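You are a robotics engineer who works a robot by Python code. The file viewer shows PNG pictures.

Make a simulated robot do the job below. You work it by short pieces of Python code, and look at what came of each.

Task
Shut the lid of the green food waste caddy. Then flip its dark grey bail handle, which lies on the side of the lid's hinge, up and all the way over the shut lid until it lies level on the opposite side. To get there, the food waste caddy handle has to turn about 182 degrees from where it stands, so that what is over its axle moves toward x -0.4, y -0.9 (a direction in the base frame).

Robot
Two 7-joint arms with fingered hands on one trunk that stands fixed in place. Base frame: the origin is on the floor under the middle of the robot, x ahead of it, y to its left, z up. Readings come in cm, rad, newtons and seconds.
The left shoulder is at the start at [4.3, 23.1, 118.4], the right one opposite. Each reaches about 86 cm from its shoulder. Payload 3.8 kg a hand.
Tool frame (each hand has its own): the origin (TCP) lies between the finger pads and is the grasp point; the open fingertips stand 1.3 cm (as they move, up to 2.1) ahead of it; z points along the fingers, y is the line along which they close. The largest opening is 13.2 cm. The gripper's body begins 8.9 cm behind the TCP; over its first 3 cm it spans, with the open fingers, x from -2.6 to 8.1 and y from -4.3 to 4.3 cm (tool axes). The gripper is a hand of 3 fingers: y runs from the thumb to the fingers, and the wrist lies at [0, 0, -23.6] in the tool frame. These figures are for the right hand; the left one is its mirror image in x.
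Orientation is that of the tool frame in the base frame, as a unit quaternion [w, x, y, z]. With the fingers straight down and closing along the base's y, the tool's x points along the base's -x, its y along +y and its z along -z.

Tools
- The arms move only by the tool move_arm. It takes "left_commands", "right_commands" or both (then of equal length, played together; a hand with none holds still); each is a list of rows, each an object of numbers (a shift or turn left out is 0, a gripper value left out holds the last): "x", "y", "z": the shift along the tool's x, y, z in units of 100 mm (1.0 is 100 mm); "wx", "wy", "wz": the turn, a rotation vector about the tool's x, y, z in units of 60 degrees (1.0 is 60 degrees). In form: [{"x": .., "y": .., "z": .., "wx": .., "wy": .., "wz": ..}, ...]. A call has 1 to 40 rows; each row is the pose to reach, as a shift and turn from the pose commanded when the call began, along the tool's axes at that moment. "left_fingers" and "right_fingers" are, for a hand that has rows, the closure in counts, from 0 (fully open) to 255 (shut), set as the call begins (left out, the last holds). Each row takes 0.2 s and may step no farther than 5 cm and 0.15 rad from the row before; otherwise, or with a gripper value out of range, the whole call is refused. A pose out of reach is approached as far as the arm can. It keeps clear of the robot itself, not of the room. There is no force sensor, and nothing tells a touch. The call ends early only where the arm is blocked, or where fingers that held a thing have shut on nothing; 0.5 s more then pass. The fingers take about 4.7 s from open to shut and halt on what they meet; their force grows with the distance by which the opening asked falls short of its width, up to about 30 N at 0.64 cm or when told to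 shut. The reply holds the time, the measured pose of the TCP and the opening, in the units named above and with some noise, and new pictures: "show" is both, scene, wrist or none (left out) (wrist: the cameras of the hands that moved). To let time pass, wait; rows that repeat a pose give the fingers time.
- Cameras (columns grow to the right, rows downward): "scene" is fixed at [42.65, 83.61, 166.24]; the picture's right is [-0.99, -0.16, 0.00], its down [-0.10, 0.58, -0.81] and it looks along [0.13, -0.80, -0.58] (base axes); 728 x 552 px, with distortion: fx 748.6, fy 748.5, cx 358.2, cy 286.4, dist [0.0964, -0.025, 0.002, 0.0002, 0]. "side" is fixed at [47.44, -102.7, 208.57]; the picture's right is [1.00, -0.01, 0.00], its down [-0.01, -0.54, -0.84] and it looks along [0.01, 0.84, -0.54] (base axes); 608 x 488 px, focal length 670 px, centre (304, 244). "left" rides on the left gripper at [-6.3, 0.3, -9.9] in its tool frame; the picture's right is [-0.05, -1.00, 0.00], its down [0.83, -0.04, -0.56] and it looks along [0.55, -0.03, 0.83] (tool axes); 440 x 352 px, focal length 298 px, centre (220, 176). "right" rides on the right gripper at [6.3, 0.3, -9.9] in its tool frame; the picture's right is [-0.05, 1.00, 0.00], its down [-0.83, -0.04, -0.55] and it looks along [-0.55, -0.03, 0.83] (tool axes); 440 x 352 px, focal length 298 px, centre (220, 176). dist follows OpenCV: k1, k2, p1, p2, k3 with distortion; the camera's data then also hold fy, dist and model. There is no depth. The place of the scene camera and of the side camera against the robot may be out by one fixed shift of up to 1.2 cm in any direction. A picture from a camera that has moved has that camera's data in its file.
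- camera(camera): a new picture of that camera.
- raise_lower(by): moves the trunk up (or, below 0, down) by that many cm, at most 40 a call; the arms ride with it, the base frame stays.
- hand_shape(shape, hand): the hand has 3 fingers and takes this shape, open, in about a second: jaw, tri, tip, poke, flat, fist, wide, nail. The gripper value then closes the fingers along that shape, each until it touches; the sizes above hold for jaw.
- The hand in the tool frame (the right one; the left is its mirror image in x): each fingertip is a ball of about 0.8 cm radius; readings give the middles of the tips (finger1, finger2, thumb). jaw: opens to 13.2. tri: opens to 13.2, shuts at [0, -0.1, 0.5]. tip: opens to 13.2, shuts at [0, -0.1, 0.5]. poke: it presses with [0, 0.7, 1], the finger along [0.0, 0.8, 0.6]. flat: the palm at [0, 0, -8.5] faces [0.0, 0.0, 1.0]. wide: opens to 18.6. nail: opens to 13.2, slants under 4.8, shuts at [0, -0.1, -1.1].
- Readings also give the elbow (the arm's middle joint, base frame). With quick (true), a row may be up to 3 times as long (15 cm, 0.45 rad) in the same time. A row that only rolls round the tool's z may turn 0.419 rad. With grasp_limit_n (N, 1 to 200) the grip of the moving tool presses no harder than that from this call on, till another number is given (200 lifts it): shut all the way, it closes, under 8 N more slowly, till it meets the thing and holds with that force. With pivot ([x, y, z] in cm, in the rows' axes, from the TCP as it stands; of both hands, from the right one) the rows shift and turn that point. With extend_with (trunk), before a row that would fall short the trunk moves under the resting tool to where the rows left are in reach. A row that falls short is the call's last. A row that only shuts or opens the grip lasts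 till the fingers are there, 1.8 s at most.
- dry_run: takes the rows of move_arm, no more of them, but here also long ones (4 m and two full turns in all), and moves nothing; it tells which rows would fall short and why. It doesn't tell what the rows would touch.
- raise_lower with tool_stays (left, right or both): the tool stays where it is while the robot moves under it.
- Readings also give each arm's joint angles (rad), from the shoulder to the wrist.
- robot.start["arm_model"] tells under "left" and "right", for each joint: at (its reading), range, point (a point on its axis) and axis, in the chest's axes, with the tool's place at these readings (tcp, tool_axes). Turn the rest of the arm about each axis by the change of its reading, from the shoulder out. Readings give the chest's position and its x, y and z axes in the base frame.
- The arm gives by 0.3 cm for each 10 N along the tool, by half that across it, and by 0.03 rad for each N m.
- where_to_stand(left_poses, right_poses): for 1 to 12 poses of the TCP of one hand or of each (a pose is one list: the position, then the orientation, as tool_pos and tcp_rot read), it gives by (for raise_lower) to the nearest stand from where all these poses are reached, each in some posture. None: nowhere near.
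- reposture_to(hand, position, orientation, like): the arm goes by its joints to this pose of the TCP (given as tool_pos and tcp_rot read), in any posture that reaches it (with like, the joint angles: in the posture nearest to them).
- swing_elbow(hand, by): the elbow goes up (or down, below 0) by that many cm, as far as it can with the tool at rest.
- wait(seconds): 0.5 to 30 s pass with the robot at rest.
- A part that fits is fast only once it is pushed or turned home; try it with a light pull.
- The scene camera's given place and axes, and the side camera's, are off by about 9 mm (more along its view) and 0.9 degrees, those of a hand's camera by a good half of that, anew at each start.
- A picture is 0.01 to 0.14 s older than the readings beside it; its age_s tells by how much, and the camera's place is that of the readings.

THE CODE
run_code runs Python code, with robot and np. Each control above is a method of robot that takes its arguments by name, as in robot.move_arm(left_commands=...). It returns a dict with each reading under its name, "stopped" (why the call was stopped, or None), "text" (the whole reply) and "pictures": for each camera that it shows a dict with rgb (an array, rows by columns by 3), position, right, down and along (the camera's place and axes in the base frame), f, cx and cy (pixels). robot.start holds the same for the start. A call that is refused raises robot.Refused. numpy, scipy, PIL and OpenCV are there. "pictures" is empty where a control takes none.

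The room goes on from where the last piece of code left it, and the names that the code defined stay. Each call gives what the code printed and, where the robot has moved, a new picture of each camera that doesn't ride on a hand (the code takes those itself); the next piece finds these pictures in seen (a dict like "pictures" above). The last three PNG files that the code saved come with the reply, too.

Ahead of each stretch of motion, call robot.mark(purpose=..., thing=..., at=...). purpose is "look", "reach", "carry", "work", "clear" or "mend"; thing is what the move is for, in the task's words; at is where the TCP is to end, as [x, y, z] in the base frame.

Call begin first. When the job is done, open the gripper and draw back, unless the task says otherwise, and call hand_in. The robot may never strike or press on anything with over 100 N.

Request:
begin()

```text
The code runs in /workdir/runs/start0.
time_s: 0.0
left_tool_pos: [33.76, 28.24, 134.52]
left_tcp_rot: [0.001, -0.001, 1.0, 0.001]
left_finger_gap: 13.2
left_shape: jaw
left_fingertips: [[-1.16, 7.39, 0.47], [1.18, 7.44, 0.48], [-0.06, -7.48, 0.31]]
left_joint angles: [2.96, 0.003, 1.876, 1.489, 0.677, 2.011, -2.566]
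left_elbow: [18.09, 7.56, 143.36]
right_tool_pos: [30.28, 0.73, 130.14]
right_tcp_rot: [0.001, 0.001, 1.0, -0.003]
right_finger_gap: 13.17
right_shape: jaw
right_fingertips: [[1.24, 7.45, 0.53], [-1.2, 7.37, 0.48], [-0.01, -7.51, 0.44]]
right_joint angles: [2.492, 0.7, -1.04, 1.464, 2.288, -2.011, 0.031]
right_elbow: [28.82, -25.47, 139.44]
trunk travel left (down, up): [-44.8, 3.3]
chest position: [1.01, 0.08, 115.32]
chest axes: [[0.9637, 0.0004, -0.2668], [-0.0004, 1.0, 0.0], [0.2668, 0.0001, 0.9637]]
at 0 s; pictures: scene, side
```

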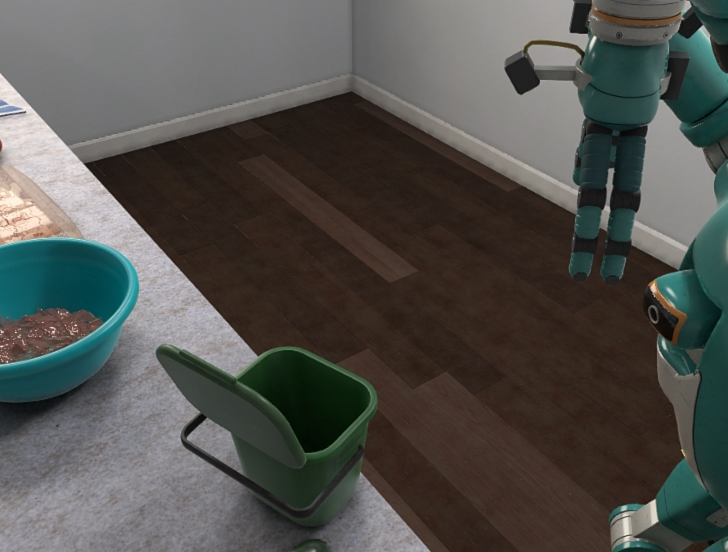

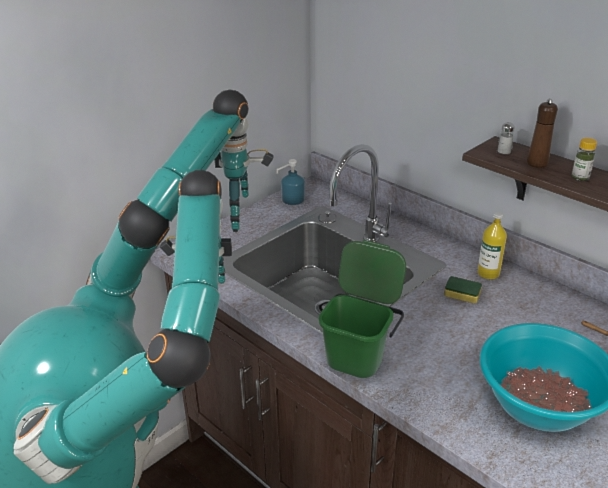

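```python
from PIL import Image
import cv2
print(robot.start.keys())
print(robot.start["arm_model"])
P={}
for c in ["scene","side","left","right"]:
    r=robot.camera(camera=c)
    P[c]=r["pictures"][c]
    print(c,{k:v for k,v in P[c].items() if k!='rgb'})
def crop(p,box,s,name):
    im=Image.fromarray(p['rgb']).crop(box)
    im=im.resize((im.width*s,im.height*s),Image.BICUBIC); im.save(name)
crop(P['scene'],(140,320,400,552),4,'a.png')
crop(P['side'],(300,225,420,385),6,'b.png')
Image.fromarray(np.hstack([P['left']['rgb'],P['right']['rgb']])).resize((1760,704),Image.BICUBIC).save('c.png')
```

```text
dict_keys(['stopped', 'text', 'time_s', 'left_tool_pos', 'left_tcp_rot', 'left_finger_gap', 'left_shape', 'left_fingertips', 'left_joint angles', 'left_elbow', 'right_tool_pos', 'right_tcp_rot', 'right_finger_gap', 'right_shape', 'right_fingertips', 'right_joint angles', 'right_elbow', 'trunk travel left (down, up)', 'chest position', 'chest axes', 'pictures', 'arm_model'])
{'left': {'at': [2.96008, 0.00332, 1.87658, 1.48964, 0.67666, 2.00992, -2.56598], 'range': [[-1.15192, 2.96706], [-0.40143, 2.56563], [-2.56563, 2.56563], [0.03491, 2.51327], [-2.86234, 2.86234], [-2.00713, 2.00713], [-3.00197, 3.00197]], 'point': [[2.0, 17.39, 0.0], [2.37, 23.1, 3.87], [4.04, 17.7, 11.72], [8.96, 7.51, 31.47], [12.81, 12.9, 38.93], [20.08, 28.24, 49.93], [21.56, 28.26, 44.63]], 'axis': [[0.0, -0.9553, -0.2955], [-0.9836, -0.0534, 0.1725], [-0.1727, 0.5573, -0.8121], [-0.922, 0.1985, 0.3323], [-0.3593, -0.7584, -0.5439], [-0.8091, 0.5436, -0.2235], [-0.2682, -0.0032, 0.9633]], 'slides': [False, False, False, False, False, False, False], 'tcp': [26.42, 28.32, 27.16], 'tool_axes': [[-0.9634, -0.0009, -0.2682], [-0.0017, 1.0, 0.0028], [0.2682, 0.0032, -0.9633]]}, 'right': {'at': [2.4925,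 0.70005, -1.04004, 1.46503, 2.2876, -2.0101, 0.03142], 'range': [[-1.15192, 2.96706], [-0.40143, 2.56563], [-2.56563, 2.56563], [0.03491, 2.51327], [-2.86234, 2.86234], [-2.00713, 2.00713], [-3.00197, 3.00197]], 'point': [[2.0, -17.39, 0.0], [3.23, -23.21, 3.5], [8.62, -24.71, 11.39], [20.59, -25.46, 30.74], [20.95, -17.58, 36.83], [18.11, 0.78, 44.87], [19.59, 0.75, 39.57]], 'axis': [[0.0, -0.9553, 0.2955], [0.7967, -0.1786, -0.5774], [0.5567, -0.1552, 0.8161], [-0.8062, -0.3377, 0.4858], [-0.1403, 0.9068, 0.3976], [0.963, 0.0316, 0.2678], [0.268, -0.0051, -0.9634]], 'slides': [False, False, False, False, False, False, False], 'tcp': [24.45, 0.65, 22.1], 'tool_axes': [[-0.9634, -0.0002, -0.268], [0.0012, 1.0, -0.005], [0.268, -0.0051, -0.9634]]}}
scene {'position': array([ 42.65,  83.61, 166.24]), 'right': array([-0.9864, -0.1642,  0.    ]), 'down': array([-0.0959,  0.576 , -0.8118]), 'along': array([ 0.1333, -0.8008, -0.5839]), 'f': 748.6, 'cx': 358.2, 'cy': 286.4, 'fy': 748.5, 'dist': array([ 0.0964, -0.025 ,  0.002 ,  0.0002,  0.    ]), 'model': 'radial', 'age_s': 0.093}
side {'position': array([  47.44, -102.7 ,  208.57]), 'right': array([ 1.    , -0.0095,  0.    ]), 'down': array([-0.0051, -0.544 , -0.839 ]), 'along': array([ 0.0079,  0.839 , -0.5441]), 'f': 670.4, 'cx': 304.0, 'cy': 244.0, 'age_s': 0.069}
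left {'position': array([ 39.9 ,  28.64, 144.53]), 'right': array([ 0.0528, -0.9986, -0.0035]), 'down': array([-0.831 , -0.0459,  0.5543]), 'along': array([-0.5538, -0.0264, -0.8322]), 'f': 298.4, 'cx': 220.0, 'cy': 176.0, 'age_s': 0.044}
right {'position': array([ 24.29,   0.9 , 140.02]), 'right': array([ 0.0522,  0.9986, -0.0069]), 'down': array([ 0.8305, -0.0396,  0.5557]), 'along': array([ 0.5546, -0.0347, -0.8315]), 'f': 298.4, 'cx': 220.0, 'cy': 176.0, 'age_s': 0.054}
at 0 s; pictures: a.png, b.png, c.png
```

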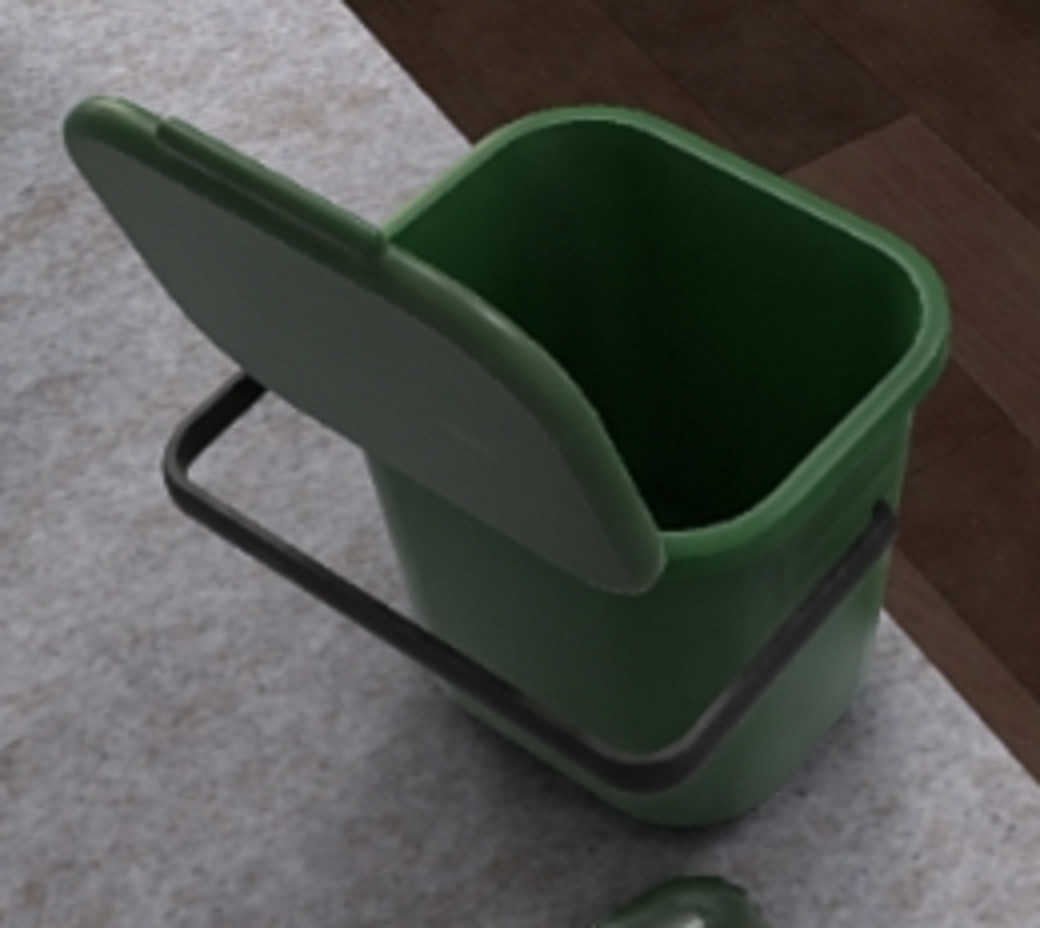

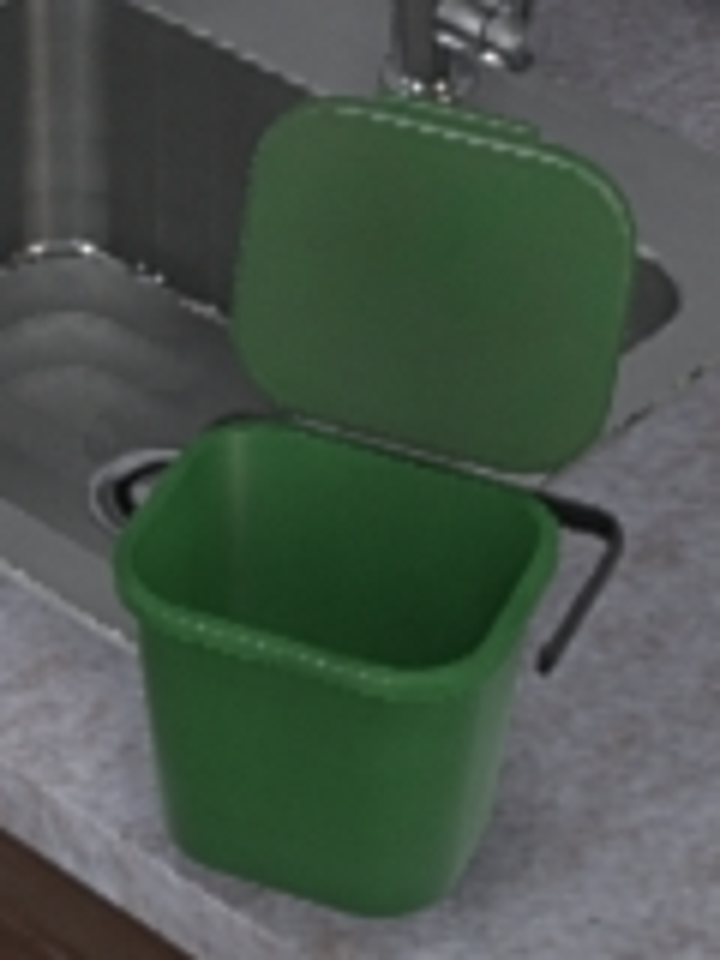

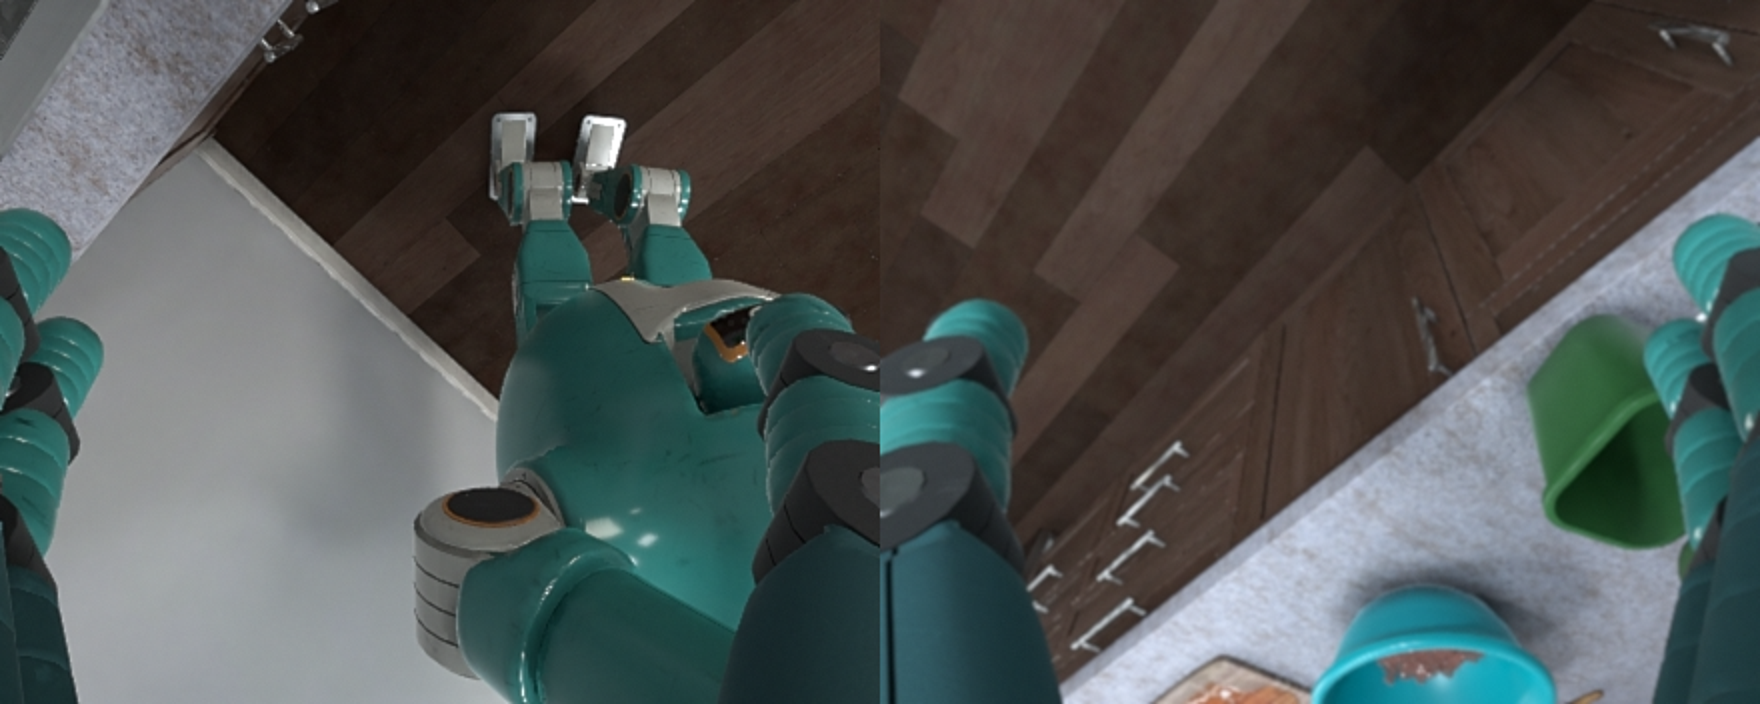

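```python
def ray(p,uv):
    u,v=uv
    if 'dist' in p:
        K=np.array([[p['f'],0,p['cx']],[0,p['fy'],p['cy']],[0,0,1]])
        x,y=cv2.undistortPoints(np.array([[[u,v]]],float),K,np.array(p['dist']))[0,0]
    else:
        x,y=(u-p['cx'])/p['f'],(v-p['cy'])/p['f']
    d=x*np.array(p['right'])+y*np.array(p['down'])+np.array(p['along'])
    return np.array(p['position'],float),d/np.linalg.norm(d)
def proj(p,X):
    X=np.atleast_2d(X)-np.array(p['position'])
    z=X@p['along']; x=X@p['right']/z; y=X@p['down']/z
    if 'dist' in p:
        k1,k2,p1,p2,k3=p['dist']; r2=x*x+y*y
        g=1+k1*r2+k2*r2**2+k3*r2**3
        x,y=x*g+2*p1*x*y+p2*(r2+2*x*x), y*g+p1*(r2+2*y*y)+2*p2*x*y
    return np.stack([p['cx']+p['f']*x,p['cy']+p.get('fy',p['f'])*y],1)
def tri(*obs):
    A=np.zeros((3,3));b=np.zeros(3);R=[]
    for p,uv in obs:
        o,d=ray(p,uv);M=np.eye(3)-np.outer(d,d);A+=M;b+=M@o;R.append((o,M))
    X=np.linalg.solve(A,b)
    return X.round(2),[round(float(np.linalg.norm(M@(X-o))),2) for o,M in R]
def onz(p,uv,z):
    o,d=ray(p,uv);return (o+d*(z-o[2])/d[2]).round(2)
sc=lambda u,v:(P['scene'],(140+u/4,320+v/4))
sd=lambda u,v:(P['side'],(300+u/6,225+v/6))
print('tab+',tri(sc(165,122),sd(540,130)))
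print('tab-',tri(sc(385,238),sd(380,95)))
print('hc+',tri(sc(175,480),sd(615,525)))
print('hc-',tri(sc(650,775),sd(235,420)))
print('rim front +',tri(sc(565,108),sd(425,690)))
print('rim front -',tri(sc(940,310),sd(122,580)))
print('rim back -',tri(sc(720,550),sd(235,425)))
crop(P['right'],(310,140,440,300),6,'c.png')
```

```text
tab+ (array([ 68.87,  32.52, 119.67]), [0.68, 0.68])
tab- (array([ 62.62,  35.48, 119.54]), [0.71, 0.71])
hc+ (array([ 72.58,  28.51, 102.56]), [0.81, 0.81])
hc- (array([ 57.1 ,  36.16, 102.5 ]), [0.8, 0.8])
rim front + (array([ 63.88,  14.92, 105.76]), [0.1, 0.1])
rim front - (array([ 51.76,  21.67, 105.66]), [0.76, 0.76])
rim back - (array([ 56.47,  31.44, 105.78]), [1.09, 1.09])
at 0 s; pictures: c.png
```

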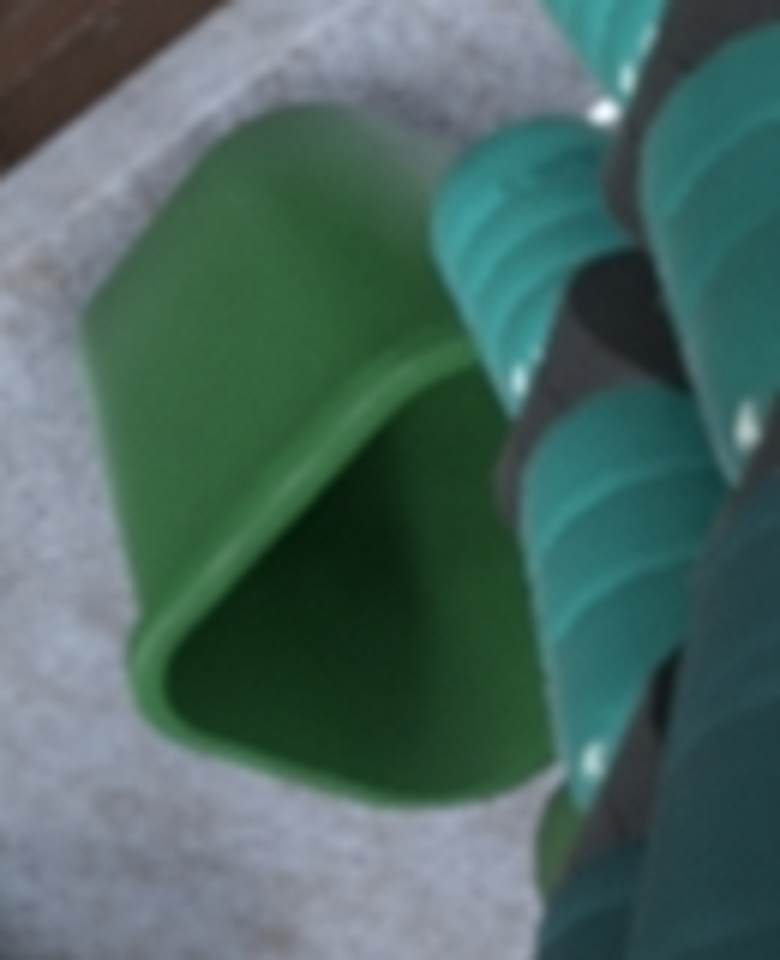

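```python
from scipy.spatial.transform import Rotation as Rot
from PIL import ImageDraw
def Rq(q): return Rot.from_quat([q[1],q[2],q[3],q[0]]).as_matrix()
def qR(R):
    q=Rot.from_matrix(R).as_quat(); return [float(q[3]),float(q[0]),float(q[1]),float(q[2])]
S=robot.start
tips={h:np.array(S[h+'_tool_pos'])+np.array(S[h+'_fingertips'])@Rq(S[h+'_tcp_rot']).T for h in('left','right')}
print(tips)
def avg(c,n=6):
    ps=[robot.camera(camera=c)['pictures'][c] for _ in range(n)]
    p=dict(ps[-1]); p['rgb']=np.mean([q['rgb'].astype(float) for q in ps],0).round().astype(np.uint8); return p
for c in ['scene','side','right']: P[c]=avg(c)
def over(p,box,s,name,pts=(),lines=(),gamma=1):
    a=(255*(p['rgb']/255.)**gamma).astype(np.uint8)
    im=Image.fromarray(a).crop(box)
    im=im.resize((im.width*s,im.height*s),Image.BICUBIC); d=ImageDraw.Draw(im)
    for X in pts:
        u,v=(proj(p,X)[0]-box[:2])*s; d.ellipse([u-3,v-3,u+3,v+3],fill='red')
    for L in lines:
        uv=(proj(p,L)-box[:2])*s; d.line([tuple(x) for x in uv],fill='yellow')
    im.save(name)
allt=np.vstack(list(tips.values()))
over(P['scene'],(540,160,700,320),6,'a.png',allt)
over(P['side'],(170,150,290,300),7,'b.png',allt)
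for n,c,pts in [('scene',sc,[(400,235),(470,165),(530,122),(590,113),(650,122),(780,185),(900,248),(935,300),(915,365),(840,445),(770,515),(700,540)]),
   ('side',sd,[(545,515),(545,560),(505,620),(470,665),(410,680),(340,668),(240,635),(160,610),(125,570),(140,520),(190,455),(240,425),(300,428),(420,462)]),
   ('right',lambda u,v:(P['right'],(310+u/6,140+v/6)),[(460,358),(390,390),(280,510),(175,625),(152,685),(190,735),(300,775),(400,800),(480,790)])]:
    print(n,[list(onz(*c(*q),105.7)[:2]) for q in pts])
```

```text
{'left': array([[ 34.90613968,  35.63322905, 134.06708937],
       [ 32.56606892,  35.67857356, 134.05250464],
       [ 33.83559405,  20.76077042, 134.19517636]]), 'right': array([[ 29.0560063 ,   8.17914251, 129.56283858],
       [ 31.49573637,   8.0945789 , 129.618212  ],
       [ 30.27581242,  -6.78251059, 129.74507334]])}
scene [[np.float64(67.15), np.float64(21.24)], [np.float64(65.97), np.float64(17.92)], [np.float64(64.69), np.float64(15.69)], [np.float64(62.96), np.float64(14.98)], [np.float64(61.03), np.float64(15.09)], [np.float64(56.52), np.float64(17.29)], [np.float64(52.53), np.float64(19.41)], [np.float64(51.2), np.float64(21.38)], [np.float64(51.37), np.float64(24.03)], [np.float64(52.92), np.float64(27.34)], [np.float64(54.32), np.float64(30.09)], [np.float64(55.97), np.float64(31.23)]]
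side [[np.float64(69.88), np.float64(25.7)], [np.float64(69.54), np.float64(22.83)], [np.float64(67.52), np.float64(19.14)], [np.float64(65.87), np.float64(16.47)], [np.float64(63.46), np.float64(15.61)], [np.float64(60.81), np.float64(16.34)], [np.float64(57.04), np.float64(18.33)], [np.float64(53.97), np.float64(19.88)], [np.float64(52.66), np.float64(22.36)], [np.float64(53.37), np.float64(25.53)], [np.float64(55.59), np.float64(29.81)], [np.float64(57.78), np.float64(31.84)], [np.float64(60.28), np.float64(31.61)], [np.float64(65.11), np.float64(29.25)]]
right [[np.float64(52.47), np.float64(23.45)], [np.float64(53.4), np.float64(22.0)], [np.float64(57.29), np.float64(20.11)], [np.float64(61.42), np.float64(18.13)], [np.float64(63.78), np.float64(17.89)], [np.float64(65.92), np.float64(19.3)], [np.float64(67.8), np.float64(22.77)], [np.float64(69.06), np.float64(25.92)], [np.float64(68.7), np.float64(28.13)]]
at 0 s; pictures: a.png, b.png
```

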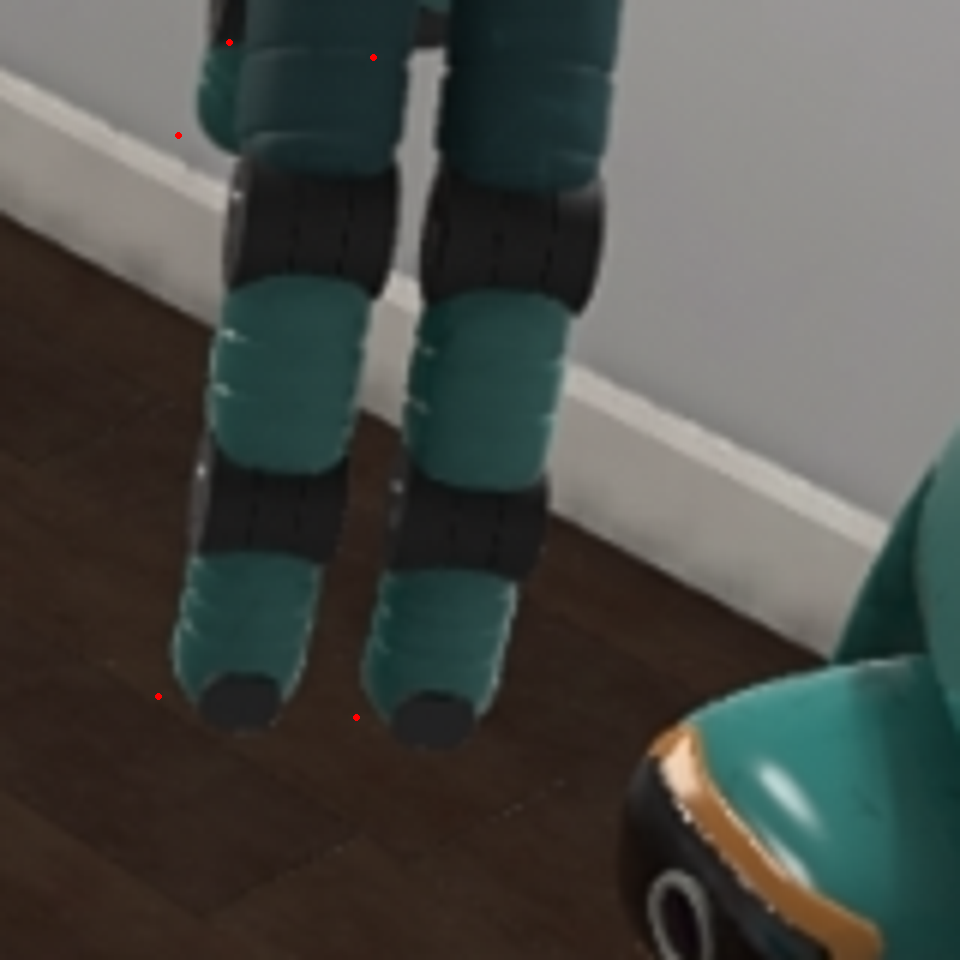

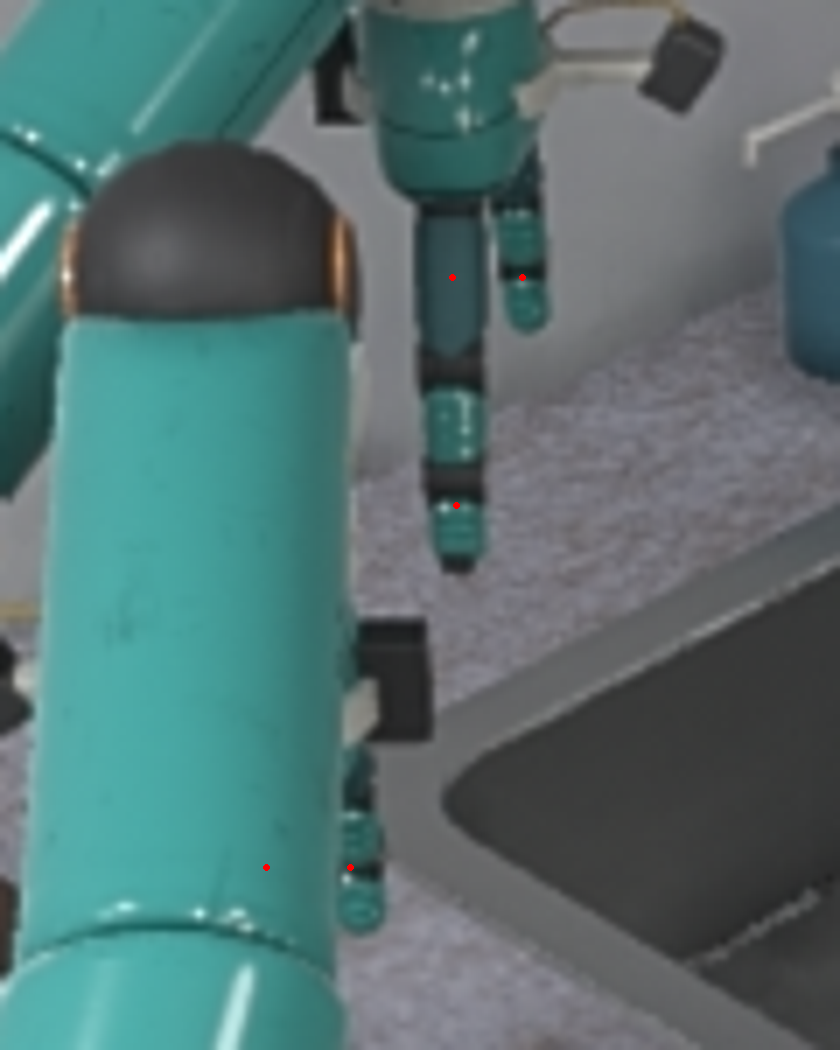

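```python
from scipy.optimize import least_squares
def corr(p,c):
    q=dict(p); B=np.stack([p['right'],p['down'],p['along']],1)
    B2=B@Rot.from_rotvec(np.radians(c[3:6])).as_matrix()
    q['position']=np.array(p['position'])+B@c[:3]; q['right'],q['down'],q['along']=B2.T; return q
def frame(m):
    a=m[2]; return np.array([m[0],m[1],0.]),np.array([np.cos(a),np.sin(a),0]),np.array([-np.sin(a),np.cos(a),0])
Z=np.array([0,0,1.])
def sdrr(x,y,a,b,r):
    qx,qy=abs(x)-a+r,abs(y)-b+r
    return np.hypot(max(qx,0),max(qy,0))+min(max(qx,qy),0)-r
def onplane(p,uv,X0,n):
    o,d=ray(p,uv);return o+d*((X0-o)@n)/(d@n)
rimp={'scene':[(140+u/4,320+v/4) for u,v in [(400,232),(470,163),(530,122),(590,113),(650,122),(780,185),(900,248),(935,300),(915,365),(840,445),(770,515),(700,540)]],
 'side':[(300+u/6,225+v/6) for u,v in [(545,515),(545,560),(505,620),(470,665),(410,680),(340,668),(240,635),(160,610),(125,570),(140,520),(190,455),(240,425),(300,428),(420,462)]],
 'right':[(310+u/6,140+v/6) for u,v in [(460,358),(390,390),(280,510),(175,625),(152,685),(190,735),(300,775),(400,800),(480,790)]]}
tipobs=[('scene',tips['left'][0],(540+240/6,160+675/6)),('scene',tips['left'][1],(540+432/6,160+695/6)),
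 ('side',tips['left'][0],(170+527/7,150+310/7)),('side',tips['left'][2],(170+457/7,150+548/7)),('side',tips['right'][1],(170+360/7,150+908/7))]
pairs=[(sc(165,122)[1],sd(540,130)[1]),(sc(385,238)[1],sd(380,95)[1]),(sc(175,480)[1],sd(615,525)[1])]
def res(x):
    C={c:corr(P[c],x[7+6*i:13+6*i]) for i,c in enumerate(['scene','side','right'])}
    O,U,V=frame(x); r=[]
    for c,pts in rimp.items():
        for uv in pts:
            X=onplane(C[c],uv,Z*x[3],Z)-O; r.append(sdrr(X@U,X@V,x[4],x[5],x[6])/0.15)
    for c,X,uv in tipobs: r+=list((proj(C[c],X)[0]-uv)/1.2)
    for a,b in pairs:
        o1,d1=ray(C['scene'],a);o2,d2=ray(C['side'],b);n=np.cross(d1,d2);r.append((o1-o2)@n/np.linalg.norm(n)/0.2)
    r+=list(x[7:19]/np.tile([.7,.7,.9,.5,.5,.5],2))+list(x[19:25]/np.array([.3,.3,.4,.3,.3,.3]))
    return np.array(r)
x0=np.r_[61,23.5,-0.45,105.7,8,6.7,3,np.zeros(18)]
f=least_squares(res,x0);x=f.x;print(x.round(2),f.cost)
print(np.sqrt(np.diag(np.linalg.inv(f.jac.T@f.jac)))[:7].round(2))
CC={c:x[7+6*i:13+6*i] for i,c in enumerate(['scene','side','right'])}
C={c:corr(P[c],CC[c]) for c in CC}
O,U,V=frame(x);print(U,V)
loc=lambda X:np.array([(X-O)@U,(X-O)@V,X[2]]).round(2)
W=lambda u,v,z:O+u*U+v*V+z*Z
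for a,b in pairs+[(sc(650,775)[1],sd(235,420)[1])]:
    X,e=tri((C['scene'],a),(C['side'],b));print(X,loc(X),e)
for zz in [102.5,103,103.5,104]:
    print(zz,'piv-',loc(onz(C['scene'],sc(885,512)[1],zz)),'piv+',loc(onz(C['side'],sd(545,668)[1],zz)))
```

```text
[ 6.0740e+01  2.5220e+01 -4.6000e-01  1.0624e+02  7.8000e+00  6.6700e+00
  3.8200e+00 -8.6000e-01 -3.6000e-01 -9.7000e-01 -7.0000e-01 -3.7000e-01
 -1.0000e-01  2.0000e-01 -5.7000e-01  1.3200e+00  2.3000e-01 -2.2000e-01
  1.8000e-01 -3.9000e-01  1.3000e-01 -1.7000e-01 -3.3000e-01 -1.7000e-01
  2.1000e-01] 14.663136632965854
[0.22 0.27 0.01 0.26 0.06 0.08 0.19]
[ 0.89758924 -0.44083281  0.        ] [0.44083281 0.89758924 0.        ]
[ 69.07  34.43 120.14] [  3.42  11.94 120.14] [0.01, 0.01]
[ 62.85  37.29 120.04] [ -3.42  11.77 120.04] [0.03, 0.03]
[ 72.8   30.52 102.95] [  8.49  10.08 102.95] [0.08, 0.08]
[ 57.35  37.96 103.  ] [ -8.66   9.94 103.  ] [0.05, 0.05]
102.5 piv- [ -8.26  -0.9  102.5 ] piv+ [  8.81   0.78 102.5 ]
103 piv- [ -8.51  -0.54 103.  ] piv+ [  8.98   0.22 103.  ]
103.5 piv- [ -8.77  -0.19 103.5 ] piv+ [  9.14  -0.34 103.5 ]
104 piv- [ -9.03   0.18 104.  ] piv+ [  9.31  -0.92 104.  ]
at 0 s; pictures: none, as the robot has not moved
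```

```python
np.set_printoptions(suppress=True,precision=2)
def rr(a,b,r,n=8):
    out=[]
    for k,(sx,sy) in enumerate([(1,1),(-1,1),(-1,-1),(1,-1)]):
        for t in np.linspace(0,np.pi/2,n)+k*np.pi/2: out.append((sx*(a-r)+r*np.cos(t),sy*(b-r)+r*np.sin(t)))
    return out+[out[0]]
ZA=103.3;RH=10.5;HW=8.9
def handle(th,R=None):
    R=R or RH
    t=np.radians(th);return np.array([W(u,r*np.cos(t),ZA+r*np.sin(t)) for u,r in [(-HW,0),(-HW,R-1.2),(-HW+1.2,R),(HW-1.2,R),(HW,R-1.2),(HW,0)]])
def lid(th,hv=7.2,hz=106.6):
    t=np.radians(th);return np.array([W(u,hv-(hv-v)*np.cos(t),hz+(hv-v)*np.sin(t)) for u,v in rr(8.1,7,4)])
rim=np.array([W(u,v,106.24) for u,v in rr(7.8,6.67,3.8)])
L=[rim,handle(-2),lid(109)]
over(C['scene'],(140,320,400,552),4,'a.png',[],L,0.7)
over(C['side'],(300,225,420,385),6,'b.png',[],L,0.7)
over(C['scene'],(260,420,390,540),8,'c.png',[],[],0.6)
for uv in [(250,525),(250,548),(400,608),(400,640),(560,712),(560,748)]:
    print(uv,loc(onz(C['scene'],sc(*uv)[1],103)))
print('base',loc(onplane(C['side'],sd(280,895)[1],W(0,-5.3,0),V)))
```

```text
(250, 525) [  5.48  10.02 103.  ]
(250, 548) [  4.89  10.59 103.  ]
(400, 608) [  0.13   9.73 103.  ]
(400, 640) [ -0.61  10.51 103.  ]
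(560, 712) [ -5.59   9.79 103.  ]
(560, 748) [ -6.31  10.63 103.  ]
base [ 0.22 -5.3  91.89]
at 0 s; pictures: a.png, b.png, c.png
```

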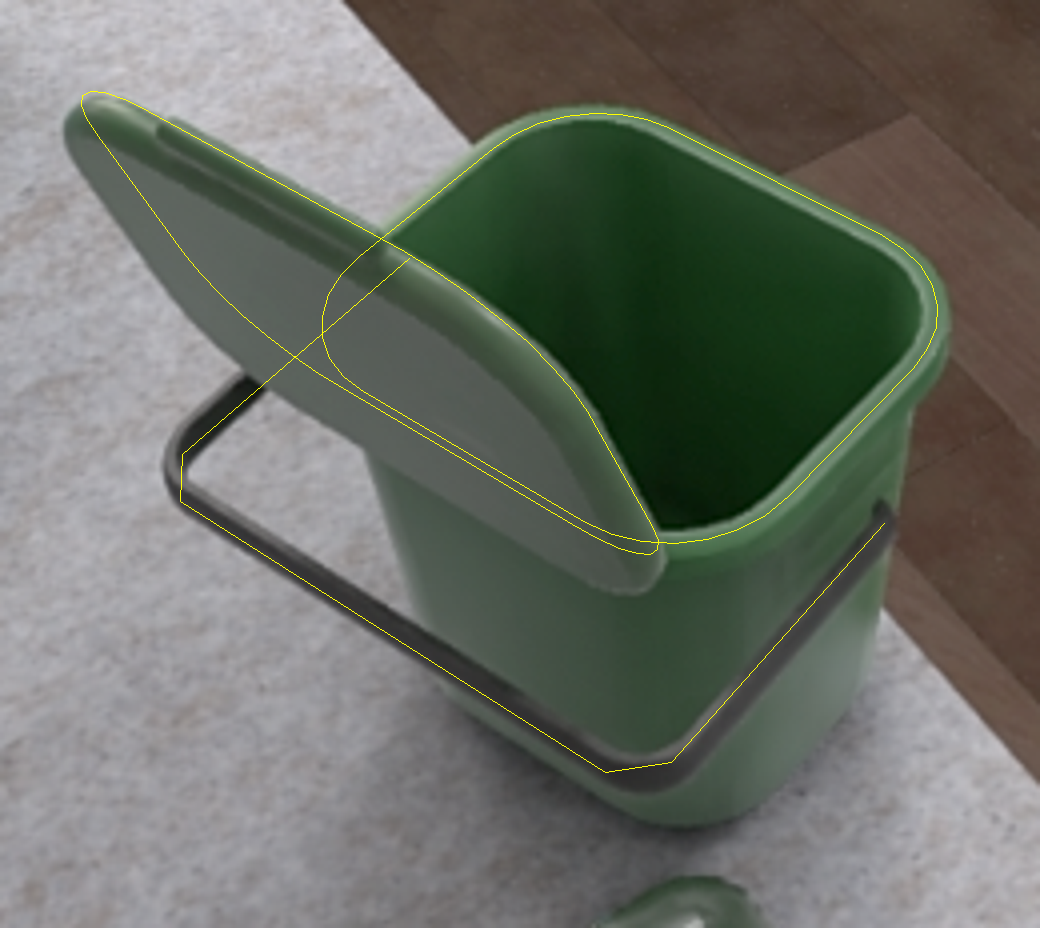

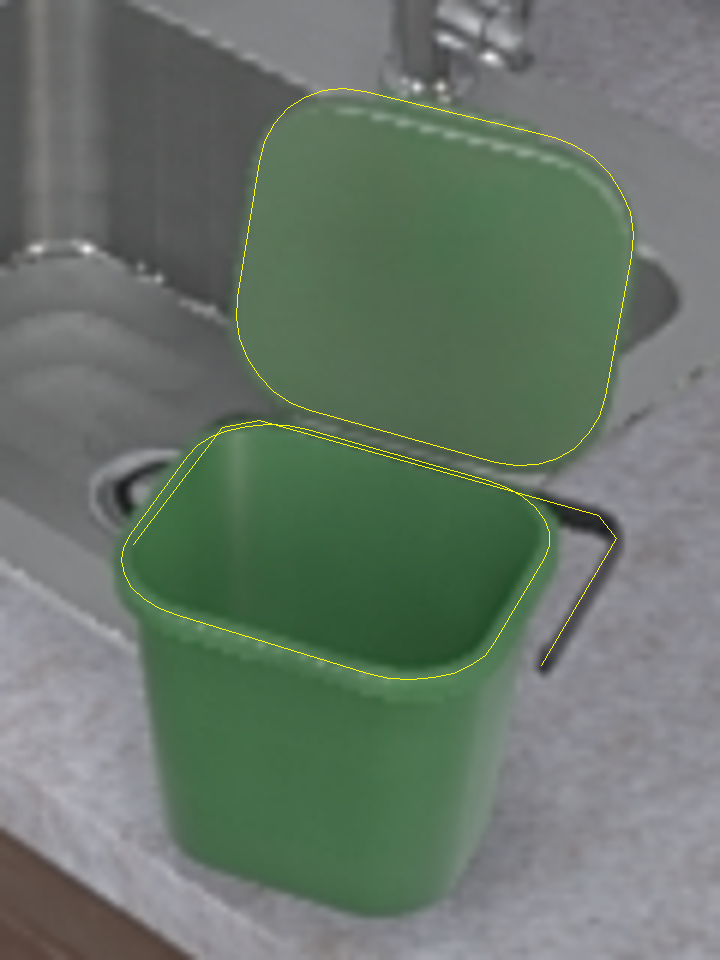

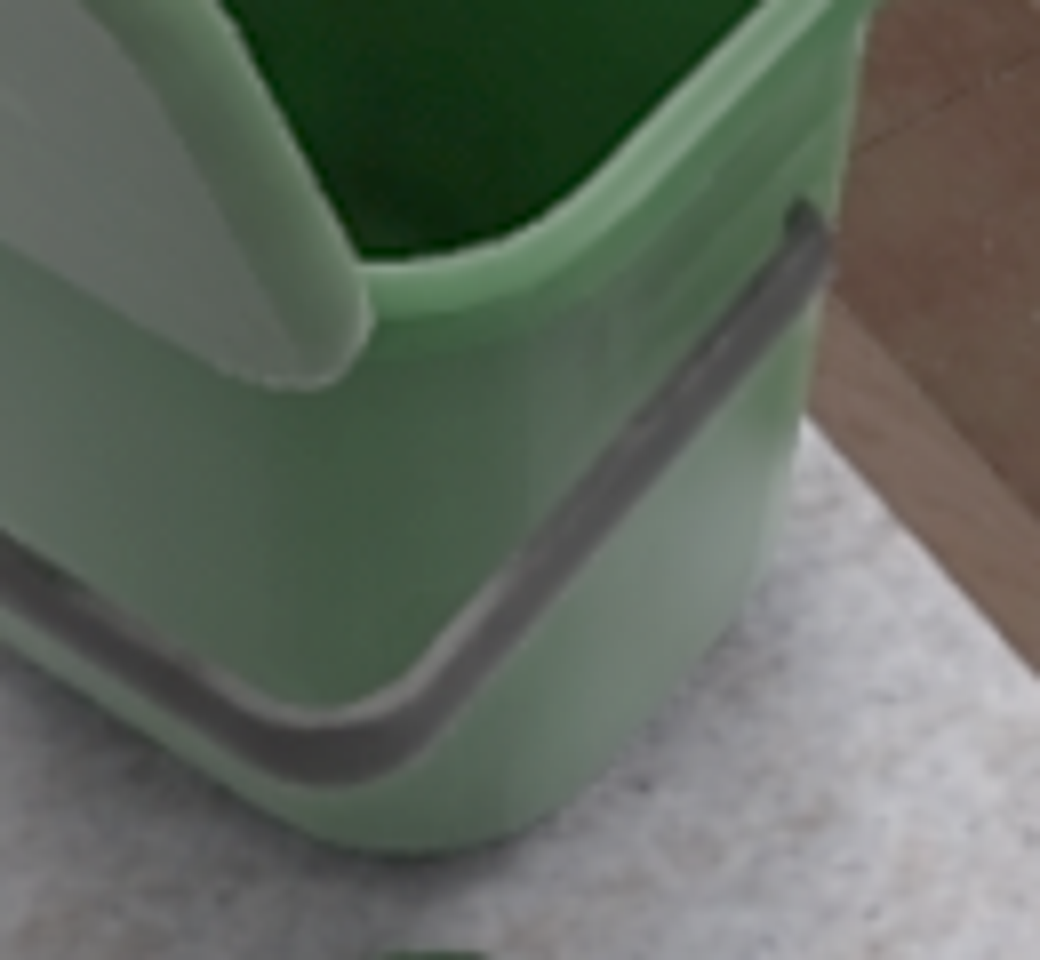

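```python
RH=10.2
print('tap top',tri((C['scene'],(311,546)),(C['side'],(352,148))))
print('tap base',onz(C['side'],(370,238),92), loc(onz(C['side'],(370,238),92)))
print('edge',[loc(onz(C['scene'],q,92)) for q in [(226,320),(400,516)]])
AM=S['arm_model']['left']
def fk(q,st=S):
    R=np.eye(3);t=np.zeros(3);pts=[]
    for i in range(7):
        p=np.array(AM['point'][i]);a=np.array(AM['axis'][i]);a=a/np.linalg.norm(a)
        pts.append(R@p+t)
        Ri=Rot.from_rotvec(a*(q[i]-AM['at'][i])).as_matrix()
        t=t+R@(p-Ri@p);R=R@Ri
    Cx=np.array(st['chest axes']).T;c=np.array(st['chest position'])
    return c+Cx@(R@np.array(AM['tcp'])+t),Cx@R@np.array(AM['tool_axes']).T,np.array([c+Cx@p for p in pts])
print(fk(AM['at']))
lo,hi=np.array(AM['range']).T
def ik(p,R,q0,w=0.02,st=S):
    def r(q):
        a,B,_=fk(q,st);return np.r_[a-p,30*Rot.from_matrix(B@R.T).as_rotvec(),w*(q-q0)]
    f=least_squares(r,np.clip(q0,lo+.02,hi-.02),bounds=(lo+.01,hi-.01));return f.x,np.linalg.norm(f.fun[:6])
def Rphi(phi,cone=0):
    # z along U, y = cos V + sin Z ; cone: lean so the wrist goes to the camera's side (-x)
    t=np.radians(phi);y=np.cos(t)*V+np.sin(t)*Z
    R=np.stack([np.cross(y,U),y,U],1)
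    return R@Rot.from_rotvec([0,np.radians(cone),0]).as_matrix()
rng=np.random.default_rng(0)
p0=W(-13,10.5,116);R0=Rphi(-18)
for k in range(14):
    q,e=ik(p0,R0,rng.uniform(lo,hi))
    if e<0.1: print(q,fk(q)[2][3])
```

```text
tap top (array([ 55.66,  60.82, 133.02]), [5.66, 5.66])
tap base [70.03 83.   92.  ] [-17.13  55.96  92.  ]
edge [array([ 30.06, -17.31,  92.  ]), array([-12.62,  -2.69,  92.  ])]
(array([ 33.71,  28.41, 134.45]), array([[-1., -0.,  0.],
       [-0.,  1.,  0.],
       [-0.,  0., -1.]]), array([[  2.93,  17.47, 114.79],
       [  4.32,  23.18, 118.42],
       [  8.02,  17.78, 125.54],
       [ 18.04,   7.6 , 143.26],
       [ 23.74,  12.99, 149.42],
       [ 33.67,  28.33, 158.08],
       [ 33.68,  28.35, 152.58]]))
[ 1.58  2.07 -1.62  2.01  1.23  0.42  2.4 ] [  4.57  54.58 126.05]
[ 1.24  0.21  1.31  2.01 -2.31  2.   -2.06] [32.36 26.74 98.23]
[ 0.66  0.56  0.82  1.99 -1.85  1.33 -1.7 ] [18.93 40.87 91.26]
[-0.37  1.64  0.58  1.93  0.53  0.18  2.99] [  3.22  56.55 118.18]
[ 0.48  0.76  0.68  1.98 -1.71  1.05 -1.63] [13.42 46.66 93.34]
[ 0.12  1.21  0.5   1.96 -1.35  0.47 -1.67] [  5.32  54.91 104.19]
[ 0.37  0.89  0.61  1.98 -1.63  0.88 -1.61] [10.58 49.6  95.68]
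[ 1.77  2.07 -1.79  2.01 -1.97 -0.4  -0.71] [  4.36  54.78 125.34]
[ 0.53  2.16 -0.71  1.98 -1.66 -0.64 -0.83] [  6.67  52.16 131.03]
[-0.19  1.53  0.5   1.94  2.85 -0.16  0.61] [  3.21  56.74 114.58]
[ 0.71  2.12 -0.86  1.99 -1.71 -0.58 -0.82] [  6.03  52.94 129.77]
[ 1.57  2.07 -1.61  2.01 -1.91 -0.43 -0.74] [  4.6   54.56 126.11]
[-0.31  1.6   0.54  1.93 -2.85 -0.16  0.07] [  3.18  56.66 117.01]
[ 1.03  0.29  1.13  2.    1.01 -1.8   1.24] [28.44 30.86 94.09]
at 0 s; pictures: none, as the robot has not moved
```

```python
HV,HZ=7.1,106.2
def lidpose(th,u=-6.3,r=10.3,off=0.6,flip=0):
    t=np.radians(th);d=-np.cos(t)*V+np.sin(t)*Z;n=np.sin(t)*V+np.cos(t)*Z
    return W(u,HV,HZ)+r*d+off*n,Rphi(90-th+flip)
def hpose(al,u=-8.5,r=9.0,cone=0,flip=0,off=0):
    t=np.radians(al);return W(u,r*np.cos(t)-off*np.sin(t),ZA+r*np.sin(t)+off*np.cos(t)),Rphi(al-90+flip,cone if not flip else -cone)
def interp(a,b,n):
    rv=Rot.from_matrix(a[1].T@b[1]).as_rotvec()
    return [(a[0]+(b[0]-a[0])*s,a[1]@Rot.from_rotvec(rv*s).as_matrix()) for s in np.linspace(0,1,n+1)[1:]]
for flip,seeds in [(0,[[0.12,1.21,0.5,1.96,-1.35,0.47,-1.67],[0.12,1.21,0.5,1.96,1.79,-0.47,1.47],[0.53,2.16,-0.71,1.98,-1.66,-0.64,-0.83],[1.57,2.07,-1.61,2.01,-1.91,-0.43,-0.74],[0.48,0.76,0.68,1.98,1.43,-1.05,1.5]]),(180,[[0.12,1.21,0.5,1.96,-1.35,0.47,1.47],[1.58,2.07,-1.62,2.01,1.23,0.42,-0.74]])]:
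  for cone in (0,20):
    for s0 in seeds:
        path=[lidpose(108,u=-12,flip=flip)]+[lidpose(t,flip=flip) for t in np.linspace(108,0,12)]
        path+=[(W(-13,v,z),Rphi(f+flip)) for v,z,f in np.linspace([-3,107,90],[9,103,-92],14)]
        path+=[hpose(a,cone=cone,flip=flip) for a in np.linspace(-2,180,20)]
        q=np.array(s0);Q=[];E=[];EL=[]
        for p,R in path:
            q,e=ik(p,R,q,w=0.3);Q.append(q);E.append(e);EL.append(fk(q)[2][3])
        Q=np.array(Q);EL=np.array(EL)
        print(flip,cone,Q[0],'err',round(max(E),2),'margin',np.minimum(Q-lo,hi-Q).min(0),'q6',Q[:,5].min().round(2),Q[:,5].max().round(2),'step',abs(np.diff(Q,axis=0)).max().round(2),EL.min(0),EL.max(0))
ps=[lidpose(108,u=-12),lidpose(50),lidpose(0)]+[hpose(a,cone=20) for a in (0,45,90,135,180)]
print(robot.where_to_stand(left_poses=[[float(v) for v in p]+qR(R) for p,R in ps])['text'])
```

```text
0 0 [ 0.16  1.22  0.45  1.93 -1.35  0.46 -1.67] err 0.01 margin [1.03 0.9  2.12 0.08 0.01 1.48 0.46] q6 -0.47 0.53 step 0.34 [ 1.07 48.65 93.42] [ 11.4   56.69 116.55]
0 0 [ 0.16  1.22  0.45  1.93  1.79 -0.46  1.47] err 2.19 margin [1.03 0.66 1.58 0.05 0.35 1.25 0.01] q6 -0.46 0.76 step 0.36 [  1.08  53.29 101.28] [ 13.92  56.69 124.19]
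0 0 [ 0.53  2.11 -0.67  1.96 -1.68 -0.59 -0.82] err 5.08 margin [0.56 0.46 0.01 0.08 0.01 1.35 0.01] q6 -0.66 0.53 step 2.57 [ 1.04 48.65 93.42] [ 14.52  55.13 129.75]
0 0 [ 1.57  2.04 -1.61  1.98 -1.9  -0.42 -0.75] err 5.08 margin [0.56 0.53 0.01 0.08 0.01 1.35 0.01] q6 -0.66 0.53 step 2.57 [ 1.04 48.65 93.42] [ 14.52  54.66 127.52]
0 0 [ 0.5   0.76  0.65  1.95  1.41 -1.04  1.5 ] err 0.0 margin [1.16 1.14 1.91 0.08 1.2  0.97 0.51] q6 -1.04 -0.38 step 0.28 [ 1.28 44.97 91.3 ] [18.19 51.76 97.99]
0 20 [ 0.16  1.22  0.45  1.93 -1.35  0.46 -1.67] err 9.72 margin [0.01 0.01 1.16 0.01 0.01 0.58 0.74] q6 -0.75 1.43 step 0.84 [  1.07  41.76 101.11] [ 23.06  56.69 134.47]
0 20 [ 0.16  1.22  0.45  1.93  1.79 -0.46  1.47] err 10.22 margin [0.19 0.59 0.01 0.01 0.97 0.23 0.01] q6 -1.78 0.86 step 1.8 [  1.08  40.04 101.28] [ 31.37  56.69 132.18]
0 20 [ 0.53  2.11 -0.67  1.96 -1.68 -0.59 -0.82] err 5.08 margin [0.56 0.4  0.01 0.01 0.01 0.72 0.01] q6 -0.66 1.29 step 2.57 [ 1.04 23.89 82.93] [ 16.34  55.13 129.75]
0 20 [ 1.57  2.04 -1.61  1.98 -1.9  -0.42 -0.75] err 5.08 margin [0.56 0.4  0.01 0.01 0.01 0.72 0.01] q6 -0.66 1.29 step 2.57 [ 1.04 23.89 82.93] [ 16.34  54.91 127.52]
0 20 [ 0.5   0.76  0.65  1.95  1.41 -1.04  1.5 ] err 2.27 margin [1.16 0.59 1.91 0.01 0.9  0.73 0.56] q6 -1.28 -0.38 step 0.44 [ 1.28 29.73 82.83] [ 18.19  52.82 103.4 ]
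180 0 [ 0.16  1.22  0.45  1.93 -1.35  0.46  1.47] err 2.19 margin [1.03 0.66 1.58 0.05 0.01 1.25 0.01] q6 -0.76 0.46 step 0.36 [  1.07  53.22 101.12] [ 13.93  56.69 124.17]
180 0 [ 1.59  2.04 -1.62  1.98  1.24  0.42 -0.75] err 5.08 margin [0.56 0.53 0.01 0.08 0.63 1.35 0.01] q6 -0.51 0.66 step 2.57 [ 1.05 50.42 95.54] [ 14.51  54.67 127.51]
180 20 [ 0.16  1.22  0.45  1.93 -1.35  0.46  1.47] err 10.22 margin [0.19 0.01 0.01 0.01 0.01 0.72 0.01] q6 -0.86 1.29 step 1.8 [ 1.07 11.97 84.07] [ 17.1   56.69 126.88]
180 20 [ 1.59  2.04 -1.62  1.98  1.24  0.42 -0.75] err 5.08 margin [0.56 0.53 0.01 0.01 0.63 0.73 0.01] q6 -1.27 0.66 step 2.57 [ 1.05 29.76 82.83] [ 16.35  54.91 127.51]
by: -40.0
at 0 s; pictures: scene, side
```

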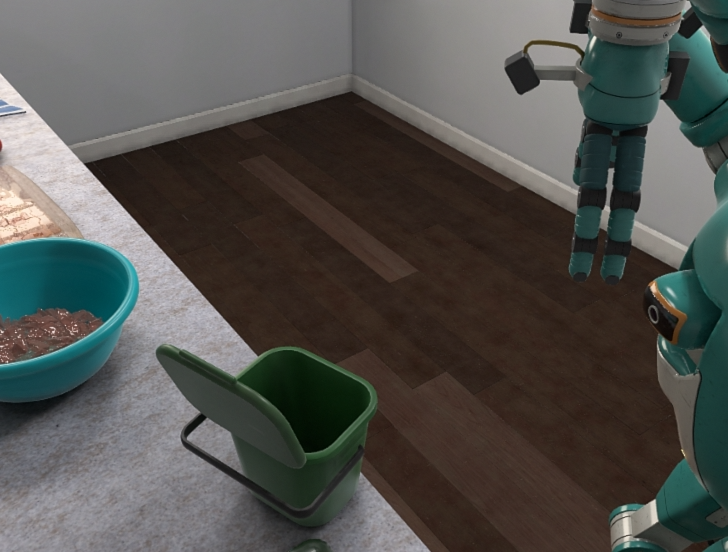

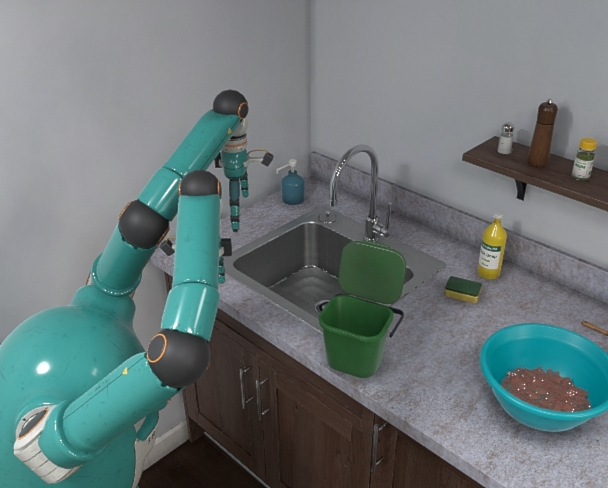

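```python
for uv in [(210,140),(350,265),(497,398)]: print('wall floor',onz(P['left'],(uv[0]/2,uv[1]/2),0))
for uv in [(152,262),(310,178),(300,365),(500,470)]: print('counter',onz(C['side'],uv,91.5))
for uv in [(145,472),(187,440)]: print('wall floor side',onz(C['side'],uv,0))
for zz in (90,91,92,93):
    print(zz,[round(float(onz(c,uv,zz)[:2].sum()),1) for c,uv in [(C['scene'],(226,320)),(C['scene'],(400,516)),(C['side'],(300,360)),(C['side'],(500,466))]])
ps=[lidpose(108,u=-12),lidpose(50),lidpose(0),lidpose(0,u=-12)]+[hpose(a) for a in (0,45,90,135,180)]+[hpose(180,u=-12)]
print(robot.where_to_stand(left_poses=[[float(v) for v in p]+qR(R) for p,R in ps])['text'])
over(C['side'],(100,200,400,488),3,'a.png',[],[],0.7)
```

```text
wall floor [ 0.67 81.34  0.  ]
wall floor [-29.89  49.37   0.  ]
wall floor [-72.24   5.71   0.  ]
counter [ 1.34 70.89 91.5 ]
counter [ 51.19 126.92  91.5 ]
counter [47.09 24.19 91.5 ]
counter [89.22 -8.36 91.5 ]
wall floor side [-11.85  65.07   0.  ]
wall floor side [ 1.84 80.21  0.  ]
90 [75.1, 75.2, 74.8, 83.9]
91 [75.8, 75.9, 73.7, 82.7]
92 [76.5, 76.6, 72.6, 81.6]
93 [77.2, 77.3, 71.5, 80.4]
by: 0.0
at 0 s; pictures: scene, side, a.png
```

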